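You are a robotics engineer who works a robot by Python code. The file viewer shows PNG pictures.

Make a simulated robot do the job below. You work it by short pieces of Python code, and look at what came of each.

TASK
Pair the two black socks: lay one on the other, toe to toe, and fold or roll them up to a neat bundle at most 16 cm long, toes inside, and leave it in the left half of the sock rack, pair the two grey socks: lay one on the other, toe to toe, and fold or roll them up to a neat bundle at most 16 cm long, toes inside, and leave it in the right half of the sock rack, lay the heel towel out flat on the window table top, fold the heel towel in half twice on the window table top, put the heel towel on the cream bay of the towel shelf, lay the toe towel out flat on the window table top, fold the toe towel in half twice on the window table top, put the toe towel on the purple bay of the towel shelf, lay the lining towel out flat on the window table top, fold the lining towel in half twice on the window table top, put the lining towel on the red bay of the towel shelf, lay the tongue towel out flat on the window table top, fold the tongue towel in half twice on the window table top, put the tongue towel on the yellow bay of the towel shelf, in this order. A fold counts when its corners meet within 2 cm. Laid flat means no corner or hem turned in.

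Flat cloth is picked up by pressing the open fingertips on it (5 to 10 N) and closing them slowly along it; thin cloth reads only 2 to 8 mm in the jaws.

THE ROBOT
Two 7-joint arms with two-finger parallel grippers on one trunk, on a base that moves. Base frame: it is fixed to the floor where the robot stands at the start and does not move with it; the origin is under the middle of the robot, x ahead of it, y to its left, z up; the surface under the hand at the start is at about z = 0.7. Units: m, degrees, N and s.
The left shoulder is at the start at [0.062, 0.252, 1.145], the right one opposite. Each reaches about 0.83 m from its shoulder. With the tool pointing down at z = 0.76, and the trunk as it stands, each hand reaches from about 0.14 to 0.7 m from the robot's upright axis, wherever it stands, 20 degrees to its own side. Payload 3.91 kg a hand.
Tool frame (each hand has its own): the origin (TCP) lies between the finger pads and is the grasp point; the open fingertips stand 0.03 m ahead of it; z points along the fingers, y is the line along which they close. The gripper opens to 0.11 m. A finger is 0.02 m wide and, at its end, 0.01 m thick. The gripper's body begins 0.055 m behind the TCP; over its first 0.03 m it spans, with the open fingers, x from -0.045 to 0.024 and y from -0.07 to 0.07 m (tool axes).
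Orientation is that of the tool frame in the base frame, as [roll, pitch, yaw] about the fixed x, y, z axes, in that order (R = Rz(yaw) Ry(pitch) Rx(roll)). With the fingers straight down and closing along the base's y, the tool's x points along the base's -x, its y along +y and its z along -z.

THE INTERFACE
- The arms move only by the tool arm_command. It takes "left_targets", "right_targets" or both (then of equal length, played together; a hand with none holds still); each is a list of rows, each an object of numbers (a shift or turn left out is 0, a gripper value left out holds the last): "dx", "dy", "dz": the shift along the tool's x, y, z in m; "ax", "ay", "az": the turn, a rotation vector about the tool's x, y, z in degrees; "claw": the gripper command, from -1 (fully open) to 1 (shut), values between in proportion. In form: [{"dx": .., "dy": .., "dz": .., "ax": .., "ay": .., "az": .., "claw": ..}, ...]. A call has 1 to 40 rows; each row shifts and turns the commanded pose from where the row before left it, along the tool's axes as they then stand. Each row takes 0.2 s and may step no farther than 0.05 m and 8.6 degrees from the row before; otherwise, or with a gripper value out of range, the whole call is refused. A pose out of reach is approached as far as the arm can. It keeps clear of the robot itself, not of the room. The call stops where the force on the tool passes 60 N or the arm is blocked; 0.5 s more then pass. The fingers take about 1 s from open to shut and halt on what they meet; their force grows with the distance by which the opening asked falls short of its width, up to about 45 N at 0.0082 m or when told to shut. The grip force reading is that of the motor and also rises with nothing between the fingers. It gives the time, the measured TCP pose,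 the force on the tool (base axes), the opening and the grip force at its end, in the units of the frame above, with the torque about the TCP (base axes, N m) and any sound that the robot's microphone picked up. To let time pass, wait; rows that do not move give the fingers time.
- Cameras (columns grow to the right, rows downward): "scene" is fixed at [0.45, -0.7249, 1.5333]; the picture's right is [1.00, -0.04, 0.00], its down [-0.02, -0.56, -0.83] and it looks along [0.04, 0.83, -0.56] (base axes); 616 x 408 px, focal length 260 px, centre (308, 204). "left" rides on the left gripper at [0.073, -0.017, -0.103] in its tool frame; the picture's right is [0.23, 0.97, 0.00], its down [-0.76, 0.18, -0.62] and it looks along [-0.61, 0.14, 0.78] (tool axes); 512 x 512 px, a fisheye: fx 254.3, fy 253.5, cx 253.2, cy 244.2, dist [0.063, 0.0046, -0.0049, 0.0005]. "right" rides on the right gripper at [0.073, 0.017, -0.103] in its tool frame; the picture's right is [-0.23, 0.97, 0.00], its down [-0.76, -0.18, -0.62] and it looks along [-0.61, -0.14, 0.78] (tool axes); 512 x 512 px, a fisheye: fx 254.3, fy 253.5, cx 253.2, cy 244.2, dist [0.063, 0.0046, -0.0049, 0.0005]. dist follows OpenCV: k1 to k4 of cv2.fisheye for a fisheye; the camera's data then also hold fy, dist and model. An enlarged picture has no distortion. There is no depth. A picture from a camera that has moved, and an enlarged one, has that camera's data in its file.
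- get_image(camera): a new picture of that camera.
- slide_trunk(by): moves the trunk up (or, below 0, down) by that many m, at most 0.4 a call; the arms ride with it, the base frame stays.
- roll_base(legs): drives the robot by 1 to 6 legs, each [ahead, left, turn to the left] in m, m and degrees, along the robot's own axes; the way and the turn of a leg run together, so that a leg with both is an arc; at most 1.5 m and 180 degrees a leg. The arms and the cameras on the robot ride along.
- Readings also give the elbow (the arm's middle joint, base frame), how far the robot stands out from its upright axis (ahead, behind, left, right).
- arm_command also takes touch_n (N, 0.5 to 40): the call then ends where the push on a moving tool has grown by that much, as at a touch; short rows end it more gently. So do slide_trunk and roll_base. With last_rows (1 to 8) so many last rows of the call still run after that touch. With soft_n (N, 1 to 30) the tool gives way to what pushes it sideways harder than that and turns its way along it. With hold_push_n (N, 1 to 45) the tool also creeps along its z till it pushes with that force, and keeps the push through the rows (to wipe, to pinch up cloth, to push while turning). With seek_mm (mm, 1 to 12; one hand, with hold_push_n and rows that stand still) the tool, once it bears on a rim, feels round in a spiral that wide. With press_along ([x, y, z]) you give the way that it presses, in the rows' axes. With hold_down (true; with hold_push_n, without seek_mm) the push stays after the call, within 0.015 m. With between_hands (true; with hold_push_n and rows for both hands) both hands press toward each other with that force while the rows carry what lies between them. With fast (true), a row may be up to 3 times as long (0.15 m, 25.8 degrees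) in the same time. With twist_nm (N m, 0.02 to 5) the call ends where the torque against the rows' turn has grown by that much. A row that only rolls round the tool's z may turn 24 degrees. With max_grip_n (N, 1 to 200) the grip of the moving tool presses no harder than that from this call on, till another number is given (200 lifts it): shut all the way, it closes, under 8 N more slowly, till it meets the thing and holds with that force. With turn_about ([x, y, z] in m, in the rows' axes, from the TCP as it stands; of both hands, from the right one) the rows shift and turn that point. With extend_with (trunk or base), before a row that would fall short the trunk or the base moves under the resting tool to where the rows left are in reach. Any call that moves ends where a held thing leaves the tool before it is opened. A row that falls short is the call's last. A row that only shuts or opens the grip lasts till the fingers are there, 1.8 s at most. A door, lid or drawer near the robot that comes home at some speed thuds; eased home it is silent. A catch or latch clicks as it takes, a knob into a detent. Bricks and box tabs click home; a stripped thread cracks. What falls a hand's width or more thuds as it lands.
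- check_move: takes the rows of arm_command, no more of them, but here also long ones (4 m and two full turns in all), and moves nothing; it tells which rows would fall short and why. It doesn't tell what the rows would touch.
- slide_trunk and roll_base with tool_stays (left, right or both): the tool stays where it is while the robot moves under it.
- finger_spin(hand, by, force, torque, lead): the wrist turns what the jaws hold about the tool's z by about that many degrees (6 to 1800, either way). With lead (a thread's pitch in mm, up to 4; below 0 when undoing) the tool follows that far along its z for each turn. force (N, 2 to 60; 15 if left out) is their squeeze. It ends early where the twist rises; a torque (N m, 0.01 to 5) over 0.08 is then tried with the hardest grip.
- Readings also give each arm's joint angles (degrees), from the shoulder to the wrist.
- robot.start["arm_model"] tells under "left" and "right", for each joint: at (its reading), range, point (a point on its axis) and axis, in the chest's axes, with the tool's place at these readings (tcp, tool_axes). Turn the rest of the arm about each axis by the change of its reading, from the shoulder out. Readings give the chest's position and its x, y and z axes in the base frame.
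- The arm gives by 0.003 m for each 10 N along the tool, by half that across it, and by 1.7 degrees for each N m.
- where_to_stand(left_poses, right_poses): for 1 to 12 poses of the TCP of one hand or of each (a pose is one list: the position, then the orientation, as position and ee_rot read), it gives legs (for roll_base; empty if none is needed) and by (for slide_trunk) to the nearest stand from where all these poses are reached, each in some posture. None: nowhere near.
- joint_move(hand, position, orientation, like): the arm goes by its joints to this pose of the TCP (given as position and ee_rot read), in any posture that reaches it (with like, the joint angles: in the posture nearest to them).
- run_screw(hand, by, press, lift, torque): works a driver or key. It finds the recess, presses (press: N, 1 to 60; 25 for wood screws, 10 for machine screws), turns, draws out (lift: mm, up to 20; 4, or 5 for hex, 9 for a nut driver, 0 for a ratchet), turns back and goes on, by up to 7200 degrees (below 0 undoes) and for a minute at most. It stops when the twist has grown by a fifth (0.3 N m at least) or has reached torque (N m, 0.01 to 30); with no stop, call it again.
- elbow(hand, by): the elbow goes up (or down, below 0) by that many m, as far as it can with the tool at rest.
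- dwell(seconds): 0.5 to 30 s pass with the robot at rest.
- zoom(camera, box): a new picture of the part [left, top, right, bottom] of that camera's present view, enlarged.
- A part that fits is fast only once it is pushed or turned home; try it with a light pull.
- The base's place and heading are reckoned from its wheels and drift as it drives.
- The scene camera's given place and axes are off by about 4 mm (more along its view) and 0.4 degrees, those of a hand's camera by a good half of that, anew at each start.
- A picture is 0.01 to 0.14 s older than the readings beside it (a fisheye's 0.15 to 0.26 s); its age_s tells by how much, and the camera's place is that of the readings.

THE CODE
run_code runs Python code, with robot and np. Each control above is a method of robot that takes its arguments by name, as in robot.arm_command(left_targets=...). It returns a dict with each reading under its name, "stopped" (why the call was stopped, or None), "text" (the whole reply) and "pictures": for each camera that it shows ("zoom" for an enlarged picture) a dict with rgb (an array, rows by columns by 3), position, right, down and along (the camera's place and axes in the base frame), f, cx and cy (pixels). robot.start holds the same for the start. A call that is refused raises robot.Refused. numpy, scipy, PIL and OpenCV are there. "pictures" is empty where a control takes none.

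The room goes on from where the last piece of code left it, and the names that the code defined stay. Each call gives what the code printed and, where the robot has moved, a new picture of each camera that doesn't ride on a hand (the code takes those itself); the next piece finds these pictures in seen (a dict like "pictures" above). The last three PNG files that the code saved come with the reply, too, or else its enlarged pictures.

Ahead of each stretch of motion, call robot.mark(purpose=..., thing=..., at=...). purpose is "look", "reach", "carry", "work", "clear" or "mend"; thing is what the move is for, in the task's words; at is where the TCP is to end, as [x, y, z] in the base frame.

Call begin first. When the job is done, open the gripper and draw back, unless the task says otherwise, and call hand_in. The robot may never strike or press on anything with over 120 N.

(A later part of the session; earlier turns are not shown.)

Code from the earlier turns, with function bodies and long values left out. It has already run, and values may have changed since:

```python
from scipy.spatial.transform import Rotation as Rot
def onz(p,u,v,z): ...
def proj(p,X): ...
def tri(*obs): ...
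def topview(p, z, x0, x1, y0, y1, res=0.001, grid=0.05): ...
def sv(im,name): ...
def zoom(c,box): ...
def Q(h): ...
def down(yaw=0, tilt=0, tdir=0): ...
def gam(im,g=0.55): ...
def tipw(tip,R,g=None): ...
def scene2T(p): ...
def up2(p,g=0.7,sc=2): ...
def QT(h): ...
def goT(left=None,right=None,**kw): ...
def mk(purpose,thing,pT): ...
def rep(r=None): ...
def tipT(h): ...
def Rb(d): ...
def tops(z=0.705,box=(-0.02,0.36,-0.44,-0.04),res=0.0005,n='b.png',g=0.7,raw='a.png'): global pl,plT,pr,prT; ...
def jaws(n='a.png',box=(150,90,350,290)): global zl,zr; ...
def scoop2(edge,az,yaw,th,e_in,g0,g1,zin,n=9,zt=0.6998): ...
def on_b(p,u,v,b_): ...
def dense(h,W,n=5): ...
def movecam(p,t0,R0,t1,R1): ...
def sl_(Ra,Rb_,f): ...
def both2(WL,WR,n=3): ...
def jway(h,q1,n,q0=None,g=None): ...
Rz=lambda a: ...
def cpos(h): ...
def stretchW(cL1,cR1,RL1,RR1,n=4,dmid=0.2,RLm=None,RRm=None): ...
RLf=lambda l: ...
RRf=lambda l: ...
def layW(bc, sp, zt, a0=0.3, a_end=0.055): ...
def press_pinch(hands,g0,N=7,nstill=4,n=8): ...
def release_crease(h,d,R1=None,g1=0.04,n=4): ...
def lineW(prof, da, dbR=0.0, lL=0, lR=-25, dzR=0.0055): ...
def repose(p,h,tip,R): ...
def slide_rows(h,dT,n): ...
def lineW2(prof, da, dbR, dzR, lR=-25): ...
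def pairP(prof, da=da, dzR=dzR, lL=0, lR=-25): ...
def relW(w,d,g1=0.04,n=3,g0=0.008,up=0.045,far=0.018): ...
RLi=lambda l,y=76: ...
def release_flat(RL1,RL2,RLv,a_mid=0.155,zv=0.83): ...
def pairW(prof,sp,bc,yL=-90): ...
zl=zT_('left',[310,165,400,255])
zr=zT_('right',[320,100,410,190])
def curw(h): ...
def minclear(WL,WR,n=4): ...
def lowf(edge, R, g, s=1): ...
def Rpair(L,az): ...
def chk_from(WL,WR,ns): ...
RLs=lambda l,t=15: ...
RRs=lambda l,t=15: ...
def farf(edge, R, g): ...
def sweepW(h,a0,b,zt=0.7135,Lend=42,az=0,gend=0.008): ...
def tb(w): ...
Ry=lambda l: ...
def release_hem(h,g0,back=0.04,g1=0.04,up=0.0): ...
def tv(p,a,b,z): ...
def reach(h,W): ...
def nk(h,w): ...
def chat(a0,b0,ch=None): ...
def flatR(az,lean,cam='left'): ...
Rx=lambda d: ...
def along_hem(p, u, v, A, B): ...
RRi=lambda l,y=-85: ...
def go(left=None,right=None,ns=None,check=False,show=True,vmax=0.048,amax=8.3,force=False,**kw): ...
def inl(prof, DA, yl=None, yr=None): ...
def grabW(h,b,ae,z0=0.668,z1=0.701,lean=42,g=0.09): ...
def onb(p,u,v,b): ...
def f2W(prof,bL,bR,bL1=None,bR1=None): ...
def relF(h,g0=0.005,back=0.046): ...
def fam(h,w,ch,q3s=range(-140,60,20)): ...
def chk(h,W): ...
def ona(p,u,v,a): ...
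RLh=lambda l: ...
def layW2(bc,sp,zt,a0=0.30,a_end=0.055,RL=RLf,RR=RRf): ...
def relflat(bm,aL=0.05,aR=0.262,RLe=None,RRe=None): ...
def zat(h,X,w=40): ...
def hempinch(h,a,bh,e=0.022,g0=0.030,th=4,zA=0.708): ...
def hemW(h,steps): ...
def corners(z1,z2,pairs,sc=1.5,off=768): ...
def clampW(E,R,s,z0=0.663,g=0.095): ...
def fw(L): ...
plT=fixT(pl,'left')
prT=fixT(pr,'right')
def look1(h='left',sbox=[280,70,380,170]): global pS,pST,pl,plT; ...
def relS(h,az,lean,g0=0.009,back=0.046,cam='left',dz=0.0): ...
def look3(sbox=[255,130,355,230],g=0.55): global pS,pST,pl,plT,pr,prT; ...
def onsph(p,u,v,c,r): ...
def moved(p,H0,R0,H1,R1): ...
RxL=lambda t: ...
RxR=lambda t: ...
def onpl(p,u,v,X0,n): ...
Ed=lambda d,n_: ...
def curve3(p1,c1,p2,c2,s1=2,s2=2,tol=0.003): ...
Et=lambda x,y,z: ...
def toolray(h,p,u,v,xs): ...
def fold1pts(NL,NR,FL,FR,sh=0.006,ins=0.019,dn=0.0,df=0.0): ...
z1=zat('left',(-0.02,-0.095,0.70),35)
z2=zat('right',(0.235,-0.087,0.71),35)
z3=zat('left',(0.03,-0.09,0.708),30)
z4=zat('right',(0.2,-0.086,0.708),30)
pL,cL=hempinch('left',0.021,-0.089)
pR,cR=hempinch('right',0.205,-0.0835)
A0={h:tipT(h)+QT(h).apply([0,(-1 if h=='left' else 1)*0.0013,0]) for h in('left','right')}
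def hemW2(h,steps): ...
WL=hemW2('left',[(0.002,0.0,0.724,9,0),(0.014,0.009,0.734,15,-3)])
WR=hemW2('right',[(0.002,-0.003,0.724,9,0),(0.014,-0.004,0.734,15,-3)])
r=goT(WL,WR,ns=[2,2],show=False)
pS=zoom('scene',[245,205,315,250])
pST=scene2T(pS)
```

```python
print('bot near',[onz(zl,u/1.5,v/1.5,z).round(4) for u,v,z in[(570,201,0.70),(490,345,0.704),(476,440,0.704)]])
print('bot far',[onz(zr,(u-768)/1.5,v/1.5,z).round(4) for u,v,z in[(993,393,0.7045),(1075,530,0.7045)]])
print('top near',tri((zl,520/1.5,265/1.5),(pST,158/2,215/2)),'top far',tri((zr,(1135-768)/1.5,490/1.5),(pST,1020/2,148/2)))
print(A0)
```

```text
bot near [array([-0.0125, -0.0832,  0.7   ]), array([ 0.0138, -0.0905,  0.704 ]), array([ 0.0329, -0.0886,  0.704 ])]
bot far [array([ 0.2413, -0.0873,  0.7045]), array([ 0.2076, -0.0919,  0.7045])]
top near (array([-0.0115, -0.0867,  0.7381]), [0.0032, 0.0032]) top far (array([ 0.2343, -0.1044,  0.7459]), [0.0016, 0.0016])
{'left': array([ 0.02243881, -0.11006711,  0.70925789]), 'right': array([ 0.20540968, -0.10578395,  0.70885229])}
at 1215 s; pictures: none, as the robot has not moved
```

```python
WL=hemW2('left',[(0.0165,0.0095,0.722,18,-3),(0.0165,0.0095,0.708,18,-3),(0.009,0.0095,0.708,18,-3),(0.002,0.0095,0.708,18,-3),(0.002,0.0095,0.712,18,-3)])
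WR=hemW2('right',[(0.0165,-0.0015,0.722,18,-3),(0.0165,-0.0015,0.708,18,-3),(0.009,-0.0015,0.708,18,-3),(0.002,-0.0015,0.708,18,-3),(0.002,-0.0015,0.712,18,-3)])
mk('work','toe towel',WL[-1][0])
r=goT(WL,WR,ns=[1,2,1,1,1],show=False);rep(r)
jaws(box=(150,90,350,270))
WL=relW(curw('left'),(0,1,0),g0=0.004);WR=relW(curw('right'),(0,1,0),g0=0.004)
mk('clear','toe towel',WL[-1][0])
r=goT(WL,WR,ns=[1,1,1,2],show=False);rep(r)
tops(0.709,(-0.06,0.30,-0.30,0.02),0.00045,g=0.55,raw=None)
pS=zoom('scene',[245,205,315,250]);pST=scene2T(pS);sv(up2(pS,0.45,2),'c.png')
```

```text
t 1217.1 stop None
  left tip [ 0.024 -0.099  0.711] gap 0.0027 F [0.6, 0.0, 0.6] q [91.3, 31.7, -108.0, 126.7, 49.2, -62.3, 101.0] (0.033, 'finger/top')
  right tip [ 0.207 -0.107  0.71 ] gap 0.0026 F [0.2, 0.1, -0.3] q [106.2, -11.5, -116.6, 62.1, 87.6, -81.2, -100.6] (0.032, 'finger/top')
t 1218.6 stop None
  left tip [ 0.023 -0.079  0.756] gap 0.0398 F [0.0, -0.4, -1.2] q [96.3, 36.6, -106.2, 134.1, 54.0, -64.2, 101.0] (0.077, 'finger/top')
  right tip [ 0.208 -0.086  0.758] gap 0.04 F [0.0, -0.1, 0.4] q [109.9, -12.8, -112.5, 63.3, 89.5, -85.8, -99.9] (0.078, 'finger/top')
at 1219 s; pictures: scene, a.png, b.png, c.png
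```

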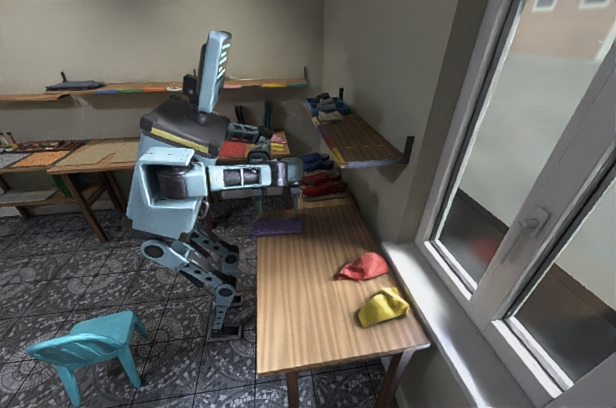

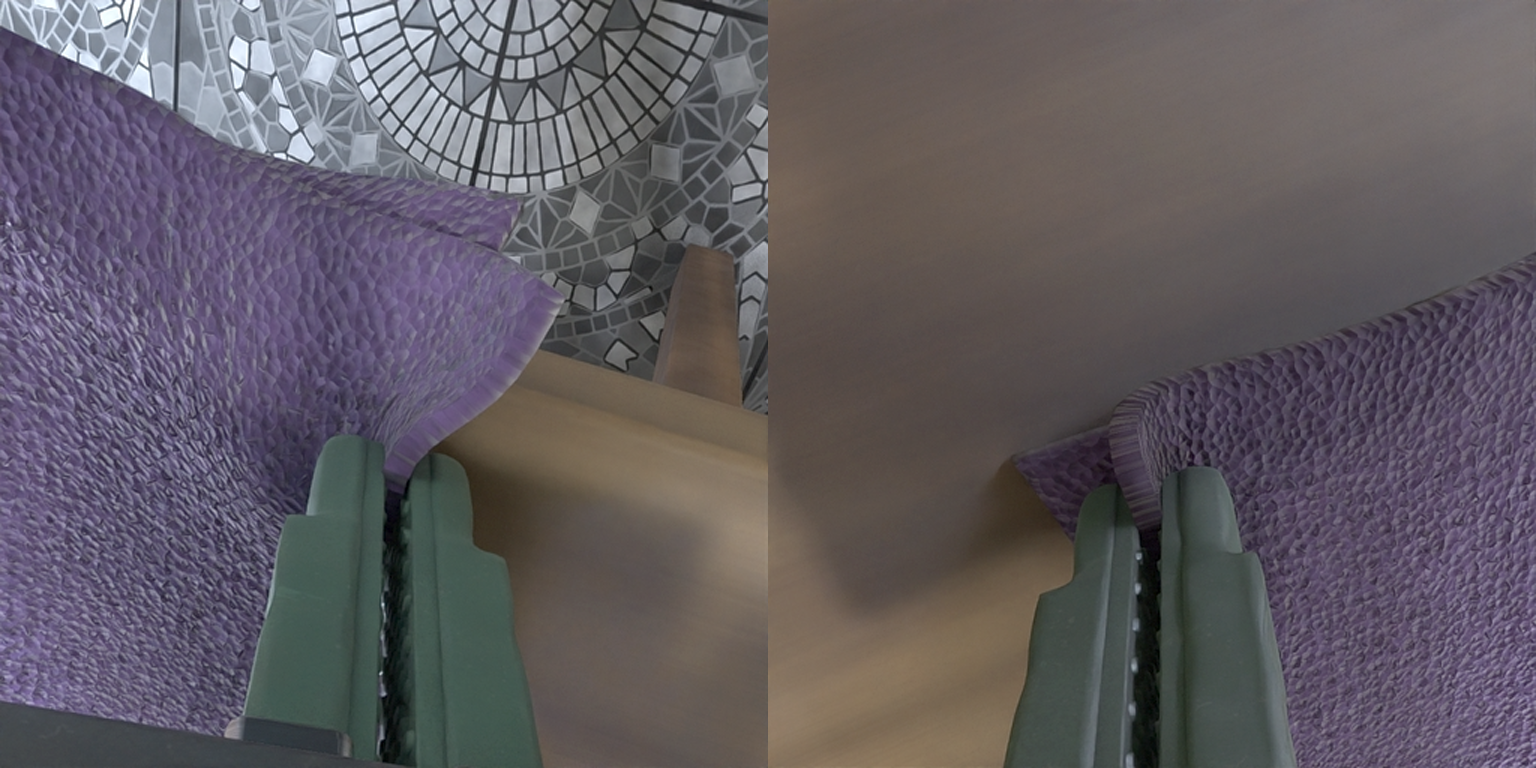

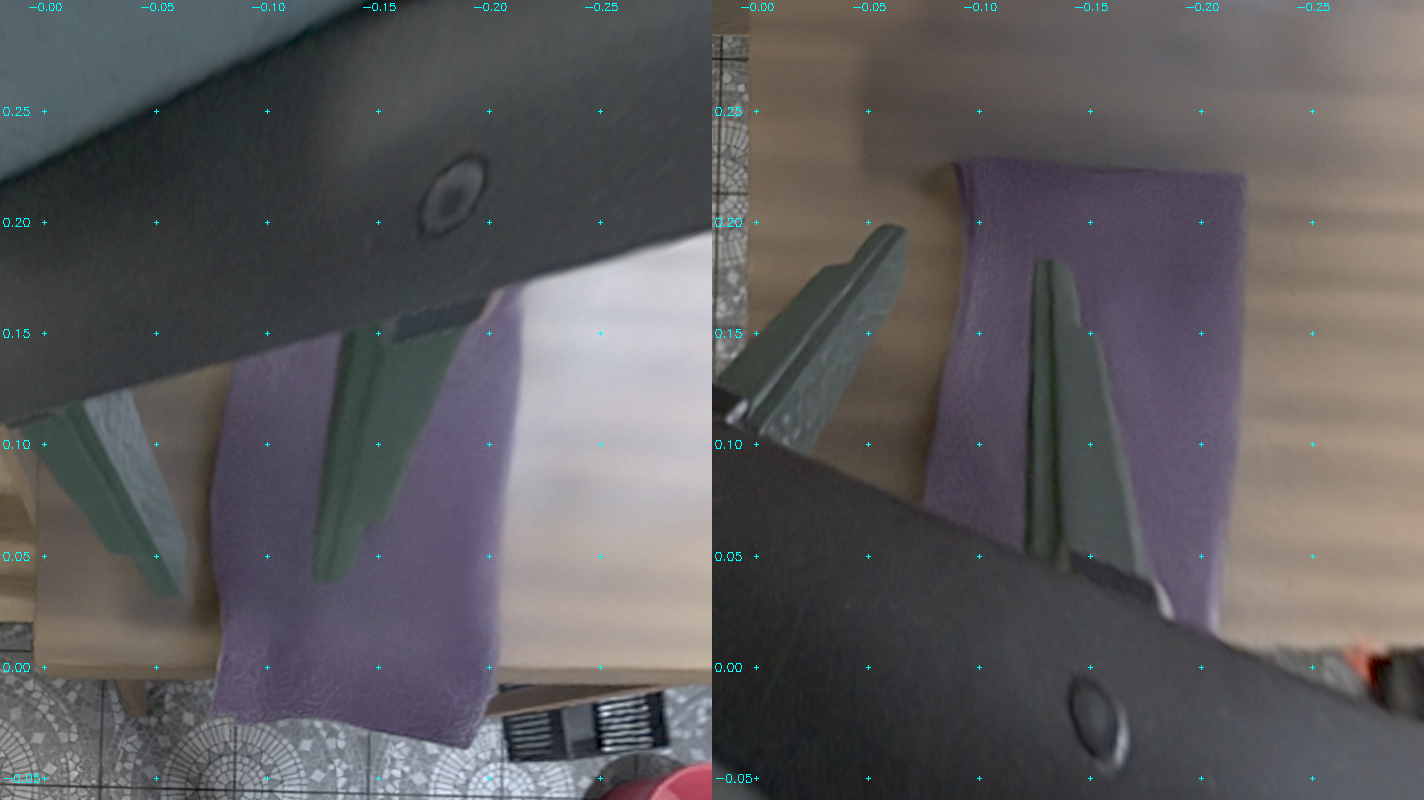

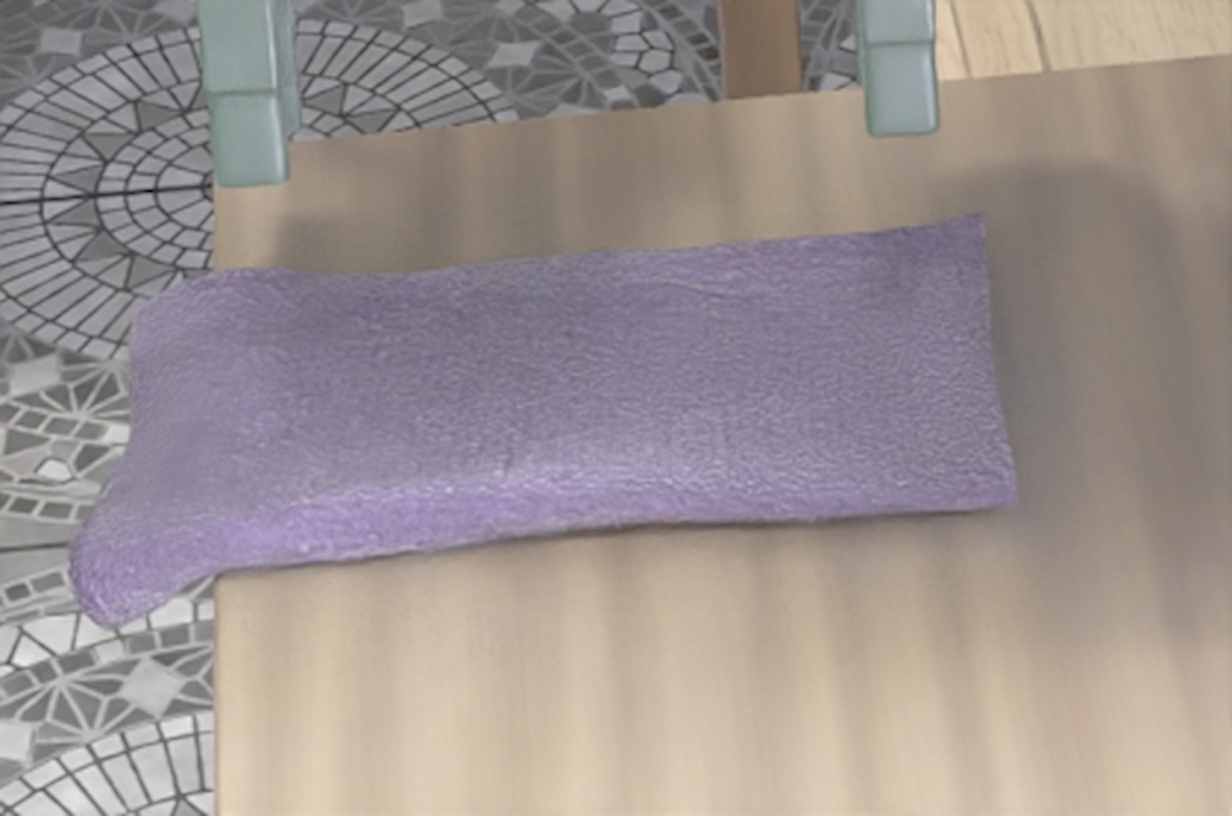

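```python
z1=zat('left',(-0.02,-0.085,0.70),35);z3=zat('left',(-0.03,-0.195,0.70),35);z2=zat('right',(0.228,-0.09,0.71),30)
sv(np.hstack([up2(z1,0.5,1.5),up2(z3,0.5,1.5)]),'a.png');sv(up2(z2,0.5,1.5),'b.png');print(z1['position'])
```

```text
[-0.04745848 -0.04646444  0.88700758]
at 1219 s; pictures: a.png, b.png
```

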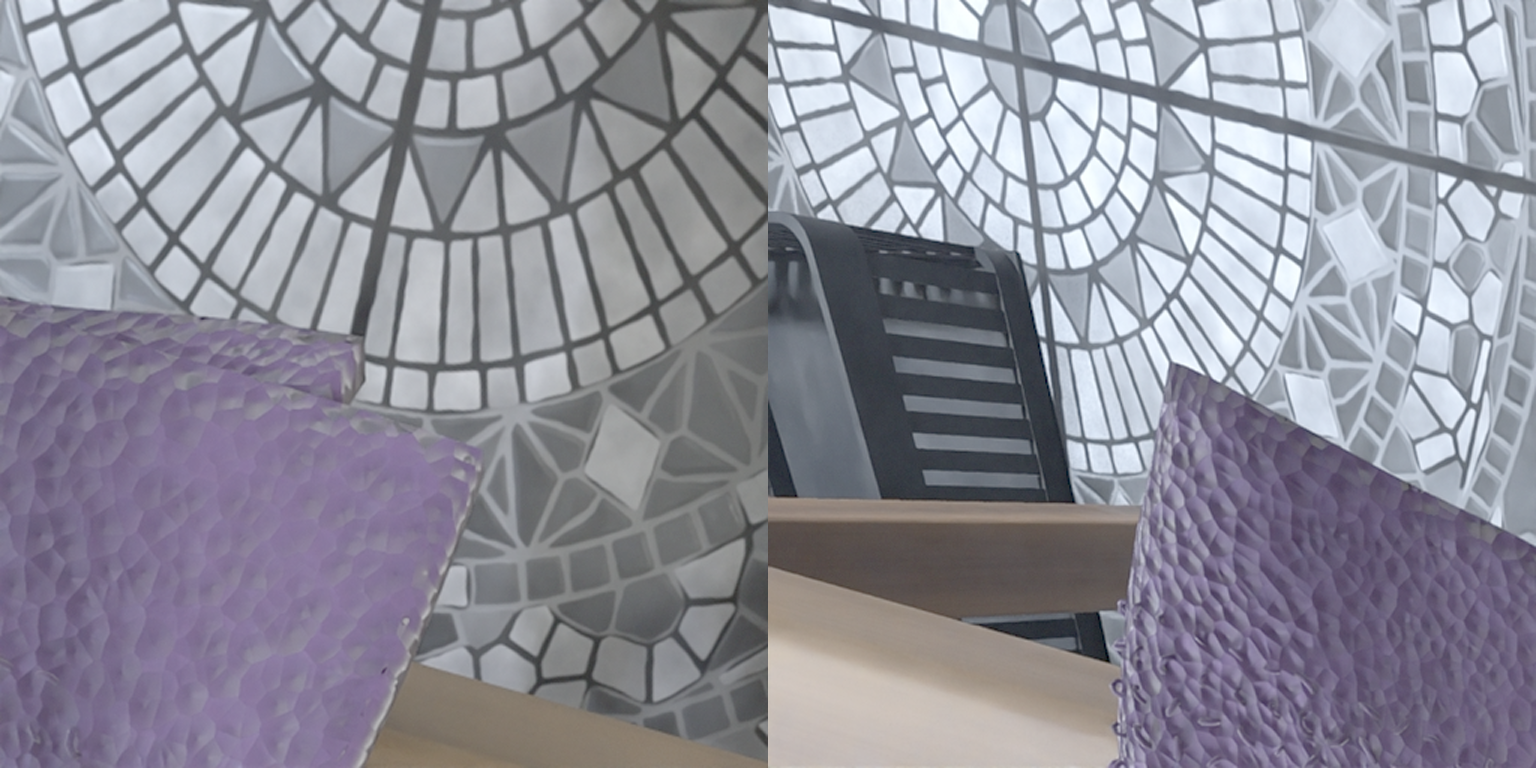

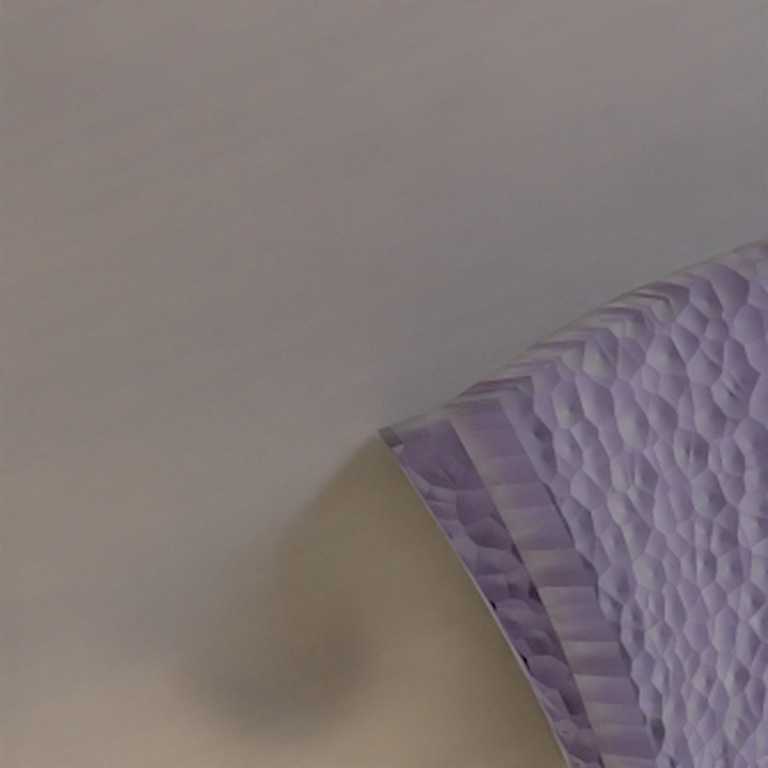

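```python
SB=np.array([0.005,0.006,0.004])
def sceneC(p):
    q=dict(p);q['position']=np.array(p['position'])+SB;return q
pSc=sceneC(pST)
print('check far bot/top',tri((z2,490/1.5,392/1.5),(pSc,982/2,214/2)),onz(z2,381/1.5,431/1.5,0.7045))
print('near top',tri((z1,482/1.5,452/1.5),(pSc,133/2,318/2)),'near bot',[onz(z1,362/1.5,338/1.5,z).round(4) for z in(0.685,0.695)])
print('near crease',tri((z3,(1172-768)/1.5,365/1.5),(pSc,112/2,630/2)))
uv=proj(prT,np.array([0.221,-0.22,0.709]));print('far crease',tri((prT,*uv),(pSc,1015/2,495/2)))
for a in(0.0,0.05,0.1):
    uv=proj(plT,np.array([a,{0.0:-0.204,0.05:-0.205,0.1:-0.211}[a],0.709]));print(a,[onz(plT,*uv,z).round(3) for z in(0.71,0.718)])
print('edge',onz(z1,600/1.5,715/1.5,0.67),onz(z3,100/1.5,600/1.5,0.7005))
```

```text
check far bot/top (array([ 0.2303, -0.0934,  0.722 ]), [0.0007, 0.0007]) [ 0.22582481 -0.08878785  0.7045    ]
near top (array([-0.0206, -0.0758,  0.7011]), [0.0009, 0.0009]) near bot [array([-0.0233, -0.0903,  0.685 ]), array([-0.0245, -0.0881,  0.695 ])]
near crease (array([-0.031 , -0.2037,  0.692 ]), [0.0048, 0.0048])
far crease (array([ 0.2227, -0.2143,  0.7156]), [0.0006, 0.0006])
0.0 [array([-0.   , -0.203,  0.71 ]), array([-0.002, -0.196,  0.718])]
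0.05 [array([ 0.049, -0.204,  0.71 ]), array([ 0.045, -0.197,  0.718])]
0.1 [array([ 0.099, -0.21 ,  0.71 ]), array([ 0.093, -0.203,  0.718])]
edge [ 0.00372559 -0.06373804  0.67      ] [-0.00464174 -0.24628034  0.7005    ]
at 1219 s; pictures: none, as the robot has not moved
```

```python
bL,bR,ae=-0.102,-0.186,-0.004
preL,clL=grabW('left',bL,ae,z0=0.670,z1=0.704,g=0.088);preR,clR=grabW('right',bR,ae,z0=0.664,z1=0.704,g=0.095)
sL=1 if RLs(42).apply([0,1,0])[2]<0 else -1;sR=1 if RRs(42).apply([0,1,0])[2]<0 else -1
WL=[tipw((0.01,-0.075,0.765),Rb(6)*down(-35,15,-90),0.05),tipw((-0.008,-0.088,0.758),Rb(20)*down(-72,15,-90),0.07),lowf((ae-0.04,bL,0.708),RLs(34),0.088,sL),lowf((ae-0.028,bL,0.678),RLs(42),0.088,sL),preL[2]]
WR=[tipw((0.135,-0.15,0.775),Rb(7)*down(145,2,90),0.05),tipw((0.02,-0.195,0.76),Rb(20)*down(105,14,90),0.075),lowf((ae-0.052,bR,0.706),RRs(34),0.095,sR),lowf((ae-0.04,bR,0.669),RRs(42),0.095,sR),preR[2]]
goT(WL,WR,ns=[5,5,4,2,2],check=True);both2(WL,WR,2)
```

```text
[5, 6, 4, 2, 2] every row is in reach
0.0 0.0 (0.069, 'body', 'body') [ 100   34 -110  137   50  -67   92] (0.083, 'finger/top') [ 112    3 -110   90   82  -78  -72] (0.092, 'finger/top')
0.0 0.0 (0.066, 'body', 'body') [ 103   31 -115  140   44  -69   83] (0.09, 'finger/top') [ 110   16 -108  112   69  -73  -45] (0.101, 'finger/top')
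0.0 0.0 (0.059, 'body', 'body') [ 104   24 -121  142   34  -76   76] (0.089, 'finger/top') [ 102   25 -107  129   49  -77  -16] (0.089, 'finger/top')
0.0 0.0 (0.067, 'body', 'body') [ 106   16 -129  144   24  -82   68] (0.087, 'finger/top') [  88   32 -109  142   25  -85    7] (0.078, 'finger/top')
0.0 0.0 (0.055, 'body', 'body') [ 104    8 -134  142   17  -90   65] (0.072, 'finger/top') [  81   30 -113  143    8  -91   15] (0.067, 'finger/top')
0.0 0.0 (0.045, 'body', 'body') [ 102    1 -140  138   12  -96   62] (0.06, 'finger/top') [  74   27 -118  141   -7  -97   22] (0.065, 'finger/top')
0.0 0.0 (0.045, 'body', 'body') [ 100   -1 -143  135    8  -99   63] (0.046, 'finger/top') [  72   27 -121  137  -14  -96   23] (0.052, 'finger/top')
0.0 0.0 (0.045, 'body', 'body') [  97   -3 -146  132    5 -102   63] (0.035, 'finger/top') [  71   26 -124  133  -20  -95   24] (0.036, 'finger/top')
0.0 0.0 (0.044, 'body', 'body') [  99   -2 -146  130    5  -99   63] (0.021, 'finger/top') [  73   27 -122  132  -18  -92   24] (0.021, 'finger/top')
0.0 0.0 (0.045, 'body', 'body') [ 100   -1 -146  129    5  -96   63] (0.008, 'finger/top') [  75   28 -121  130  -15  -89   24] (0.004, 'finger/top')
at 1219 s; pictures: scene
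```

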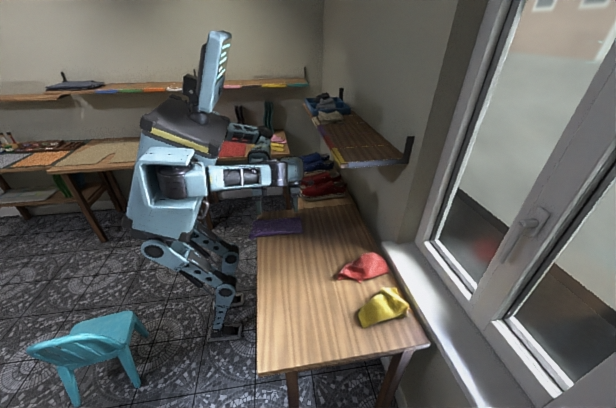

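```python
mk('reach','toe towel',WL[3][0])
r=goT(WL[:4],WR[:4],ns=[5,6,4,2],show=False);rep(r)
jaws(box=(90,60,410,320))
```

```text
t 1222.4 stop None
  left tip [ 0.001 -0.104  0.708] gap 0.0879 F [-0.4, 0.0, -0.5] q [94.8, 1.2, -143.2, 131.8, 1.9, -102.4, 57.6] (0.035, 'finger/top')
  right tip [-0.009 -0.186  0.699] gap 0.0952 F [0.2, 0.9, 0.1] q [75.2, 23.1, -127.5, 132.9, -17.1, -97.1, 28.3] (0.036, 'finger/top')
at 1222 s; pictures: scene, a.png
```

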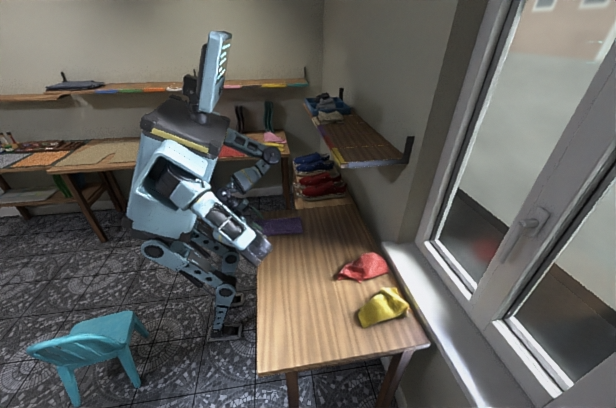

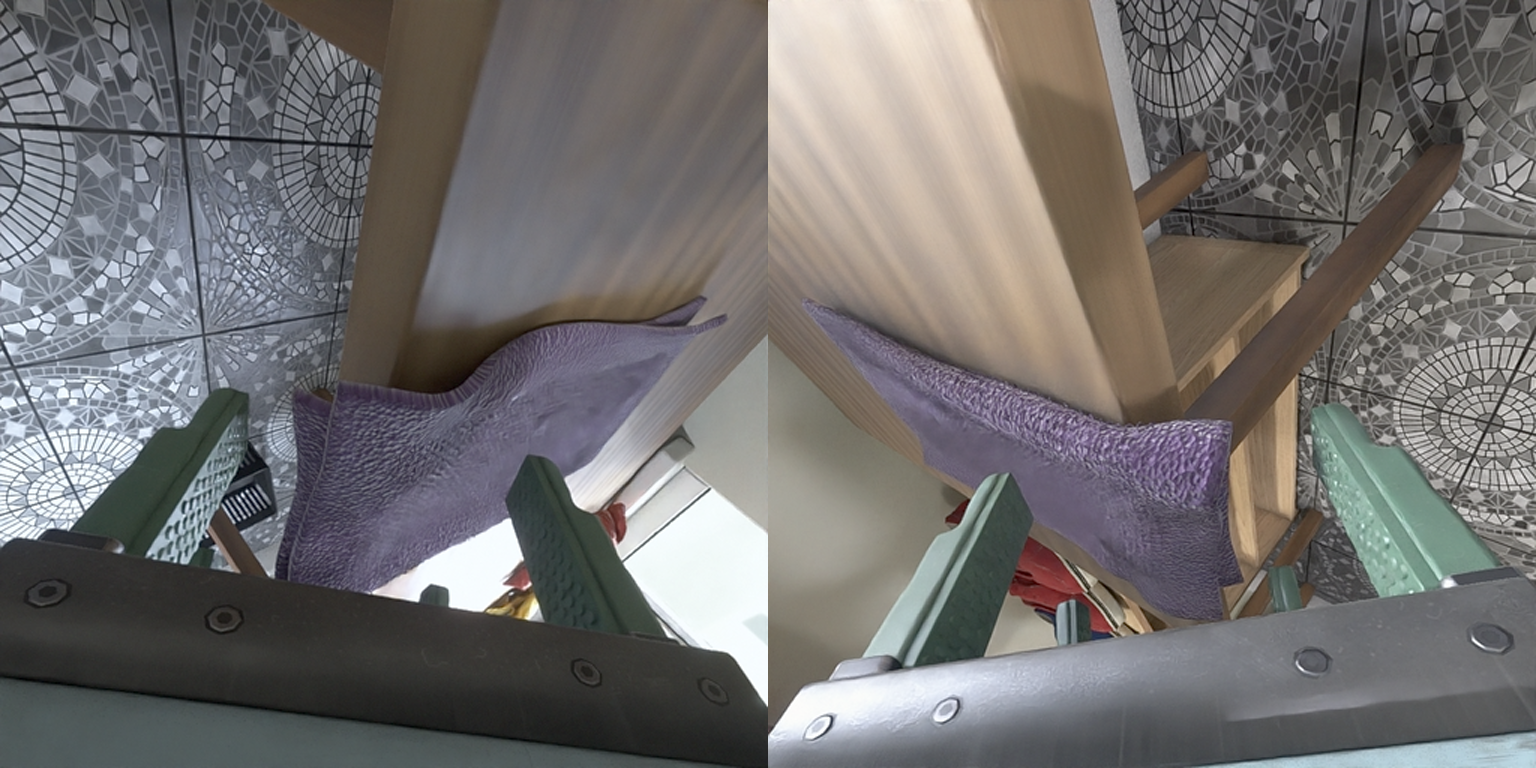

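```python
print(tri((zl,295/1.5,394/1.5),(zr,(1242-768)/1.5,583/1.5)),tri((zl,339/1.5,384/1.5),(zr,(1222-768)/1.5,620/1.5)),tri((zl,276/1.5,580/1.5),(zr,(1230-768)/1.5,423/1.5)))
print('edge',onz(zl,425/1.5,290/1.5,0.7),onz(zr,(1090-768)/1.5,320/1.5,0.7),onz(zl,350/1.5,300/1.5,0.67),onz(zr,(1160-768)/1.5,320/1.5,0.67))
mk('reach','toe towel',clL[-1][0])
r=goT([WL[4]]+clL,[WR[4]]+clR,ns=[2,1,1,1,1,1,1,2],show=False);rep(r)
jaws()
```

```text
(array([-0.0228, -0.0911,  0.683 ]), [0.0017, 0.0017]) (array([-0.0203, -0.0757,  0.6998]), [0.0016, 0.0016]) (array([-0.0293, -0.1987,  0.6852]), [0.0018, 0.0018])
edge [ 0.0052816  -0.05439352  0.7       ] [-0.00344069 -0.23552415  0.7       ] [ 0.00616795 -0.07376615  0.67      ] [ 0.00260369 -0.21709556  0.67      ]
t 1229.7 stop None
  left tip [ 0.002 -0.1    0.709] gap 0.007 F [1.8, -0.4, 5.9] q [84.6, 12.3, -134.1, 131.8, -7.6, -102.4, 41.5] (0.036, 'finger/top')
  right tip [-0.002 -0.187  0.709] gap 0.006 F [1.8, 0.4, 5.0] q [74.2, 26.0, -124.7, 134.4, -18.8, -95.0, 25.5] (0.038, 'finger/top')
at 1230 s; pictures: scene, a.png
```

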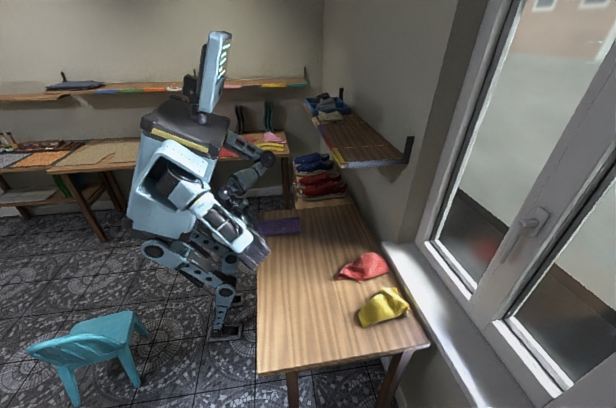

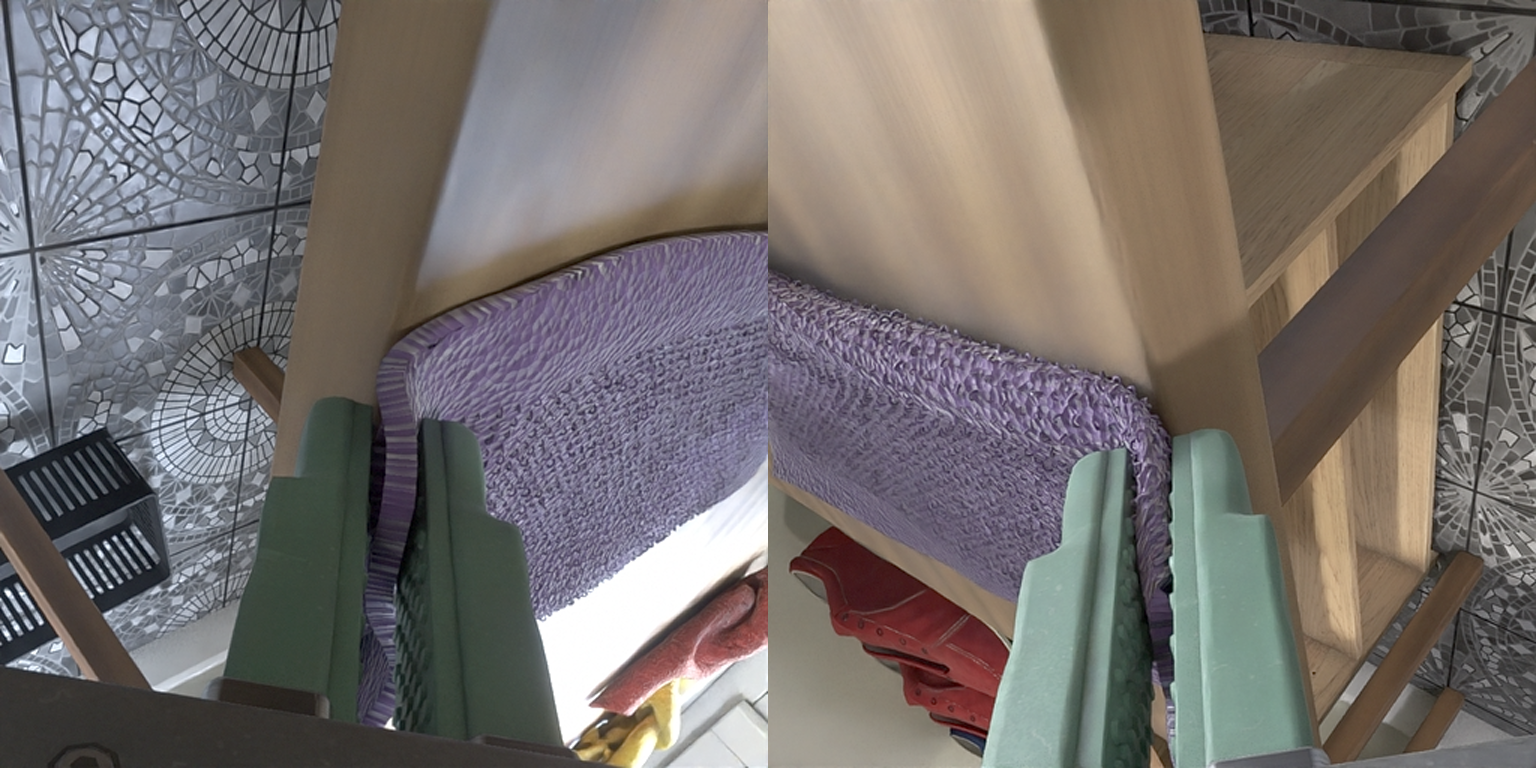

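```python
z3=zat('left',tipT('left')+np.array([-0.012,0.016,0.012]),28);z4=zat('right',tipT('right')+np.array([-0.015,-0.012,0.016]),28)
sv(np.hstack([up2(z3,0.5,1.5),up2(z4,0.5,1.5)]),'c.png')
print(toolray('left',zl,393/1.5,530/1.5,(0.02,0.016,0.012)),toolray('right',zr,(1157-768)/1.5,590/1.5,(0.01,0.006,0.002)))
prof=[(-0.005,0.728,35),(0.014,0.761,22),(0.049,0.788,8),(0.091,0.799,-6),(0.127,0.787,-19),(0.154,0.766,-30),(0.169,0.747,-36)]
WL,WR=f2W(prof,-0.101,-0.187,-0.108,-0.195)
minclear(WL,WR,2)
mk('work','toe towel',WL[-1][0])
r=goT(WL,WR,ns=[2]*7,show=False);rep(r)
tops(0.707,(0.0,0.30,-0.30,0.02),0.00042,g=0.55)
```

```text
[array([ 0.02  , -0.0063, -0.0264]), array([ 0.016 , -0.0054, -0.0203]), array([ 0.012 , -0.0045, -0.0141])] [array([ 0.01  ,  0.0044, -0.0162]), array([ 0.006 ,  0.0033, -0.0109]), array([ 0.002 ,  0.0023, -0.0055])]
armarm (0.046, 'body', 'body', 8) L (0.044, 'finger/top', 0) R (0.046, 'finger/top', 0) err 0
t 1233.0 stop None
  left tip [ 0.169 -0.109  0.742] gap 0.0062 F [-0.6, -0.1, 0.1] q [94.4, 15.9, -91.8, 68.6, 110.9, -83.9, -36.2] (0.05, 'finger/top')
  right tip [ 0.169 -0.195  0.742] gap 0.005 F [0.3, -0.6, 0.1] q [91.2, 18.6, -85.3, 69.7, 105.2, -89.5, -37.4] (0.052, 'finger/top')
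at 1233 s; pictures: scene, c.png, b.png, a.png
```

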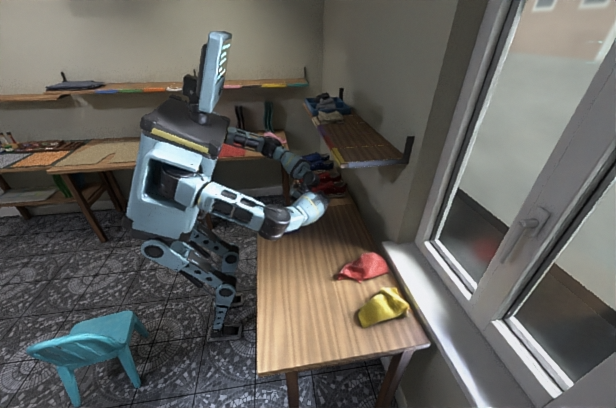

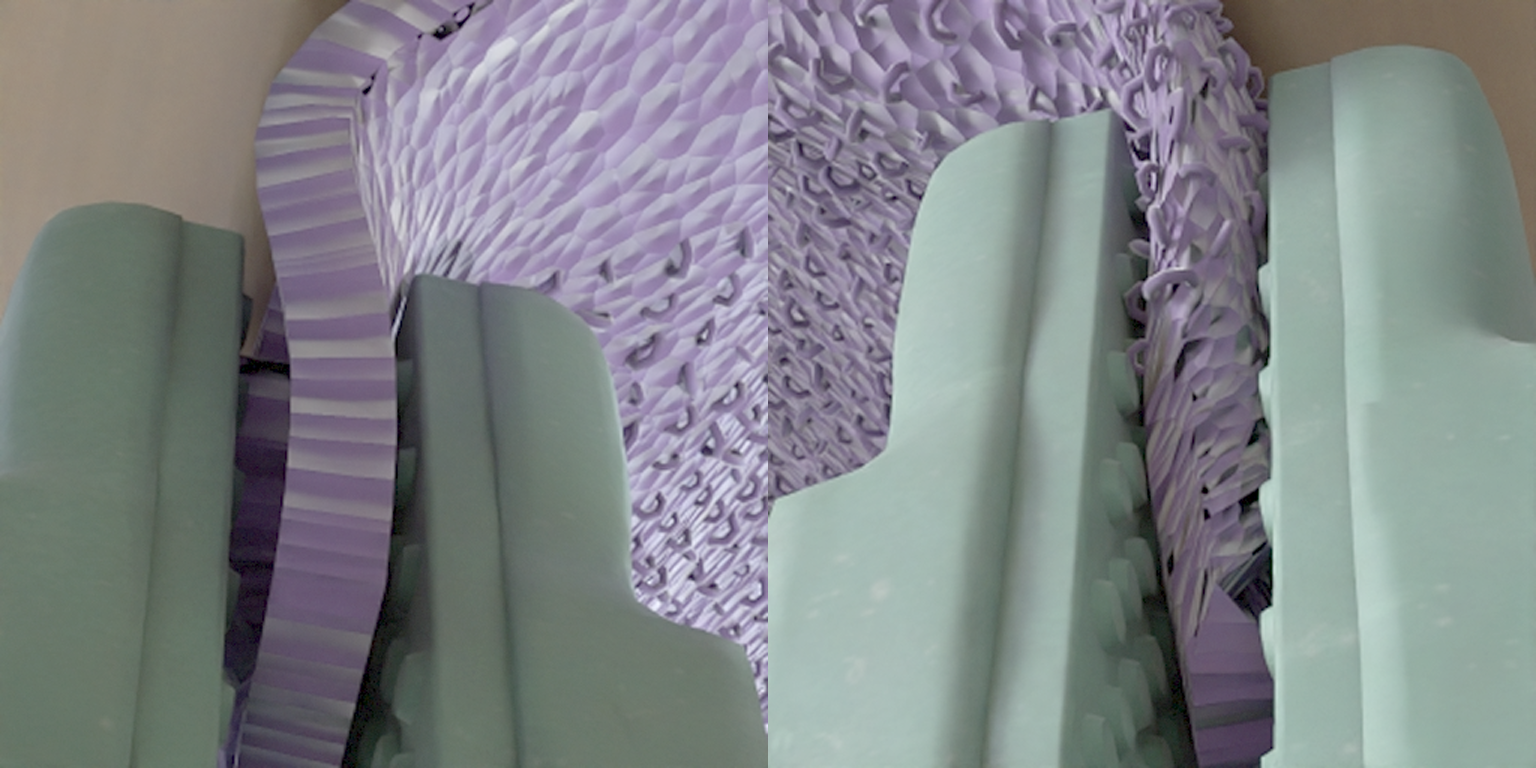

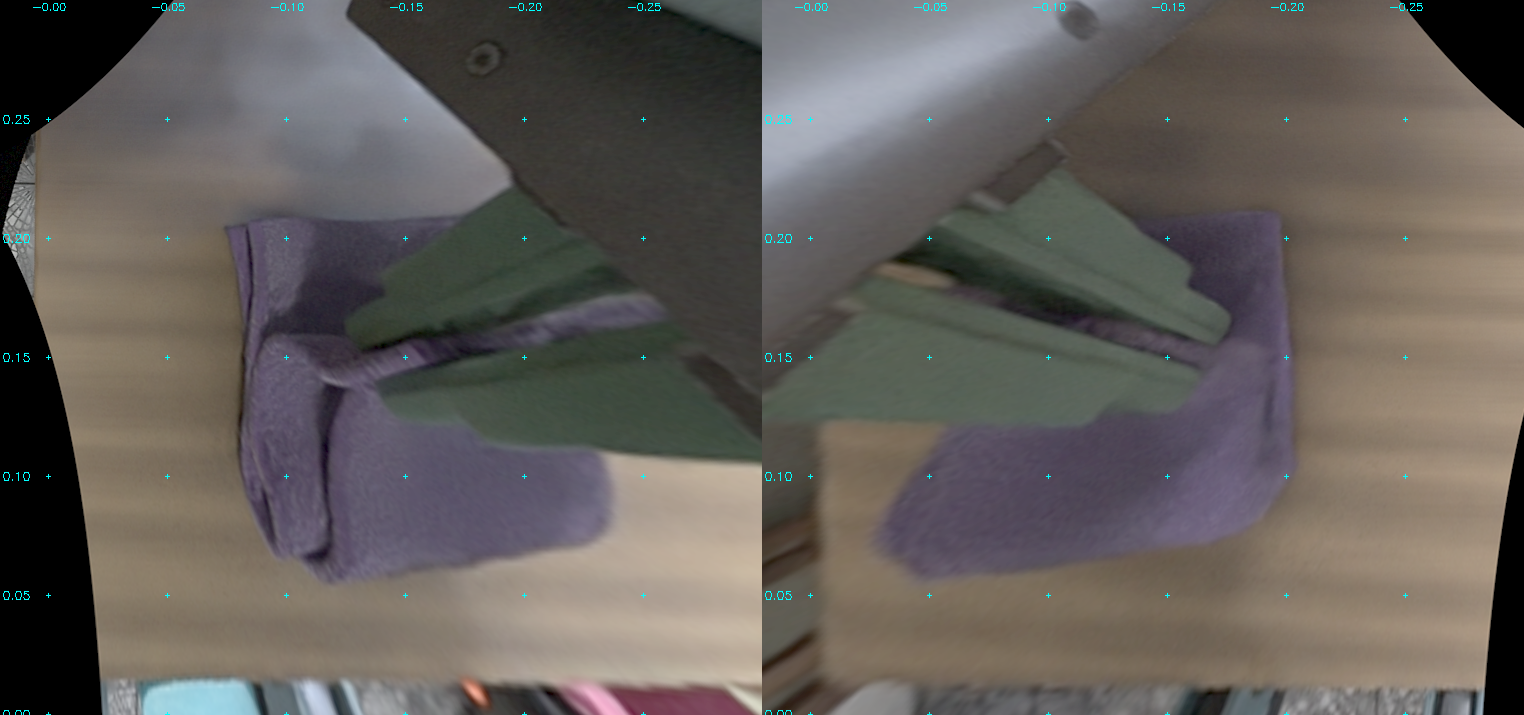

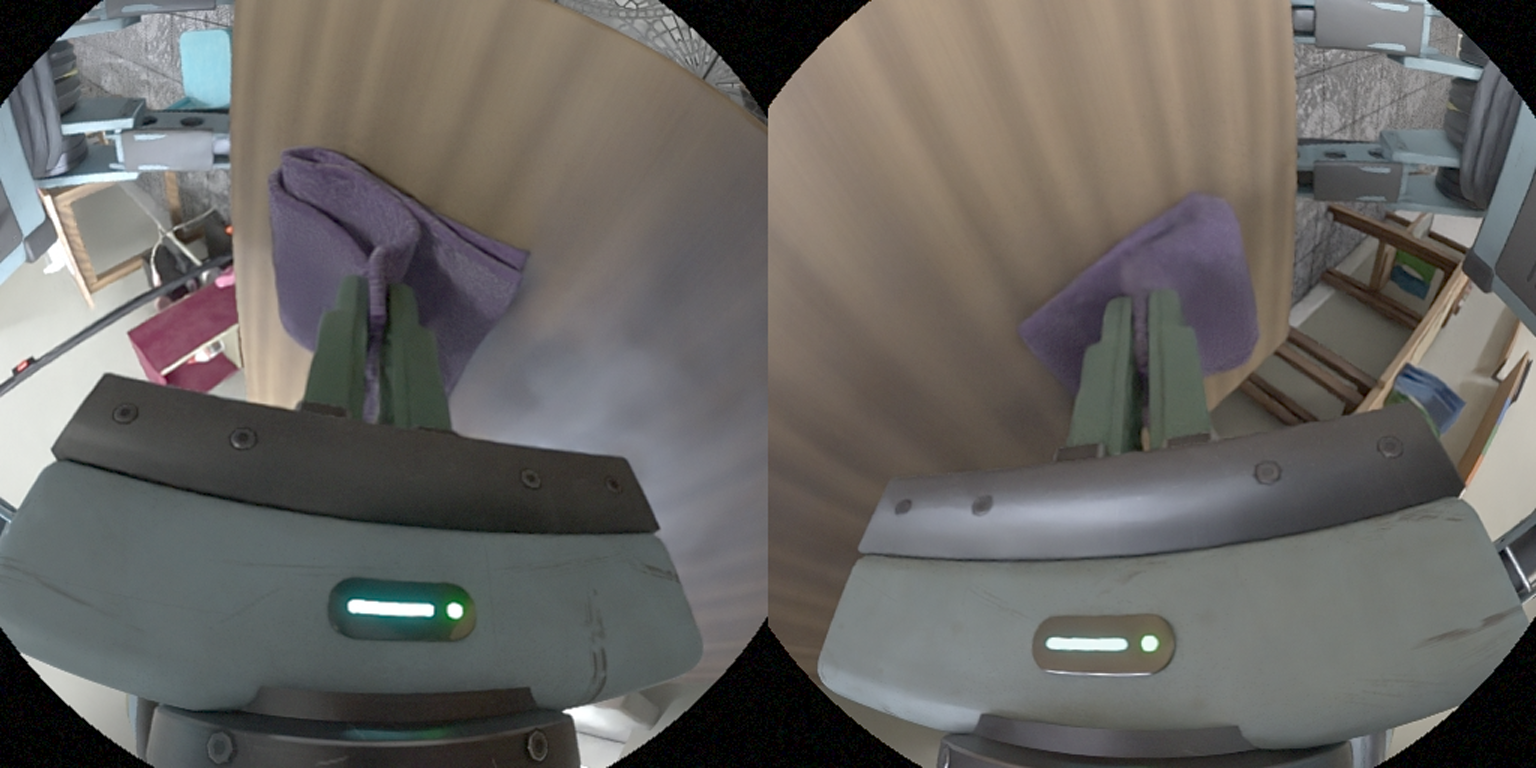

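```python
jaws('a.png',(180,130,330,290))
z1=zat('left',(0.205,-0.08,0.715),35);z2=zat('right',(0.21,-0.195,0.715),35)
sv(np.hstack([up2(z1,0.5,1.5),up2(z2,0.5,1.5)]),'b.png')
sv(np.hstack([up2(zl,0.45,1.5),up2(zr,0.45,1.5)]),'a.png')
pS=zoom('scene',[270,195,320,240]);pST=scene2T(pS);sv(up2(pS,0.45,1.5),'c.png')
```

```text
at 1233 s; pictures: b.png, a.png, c.png
```

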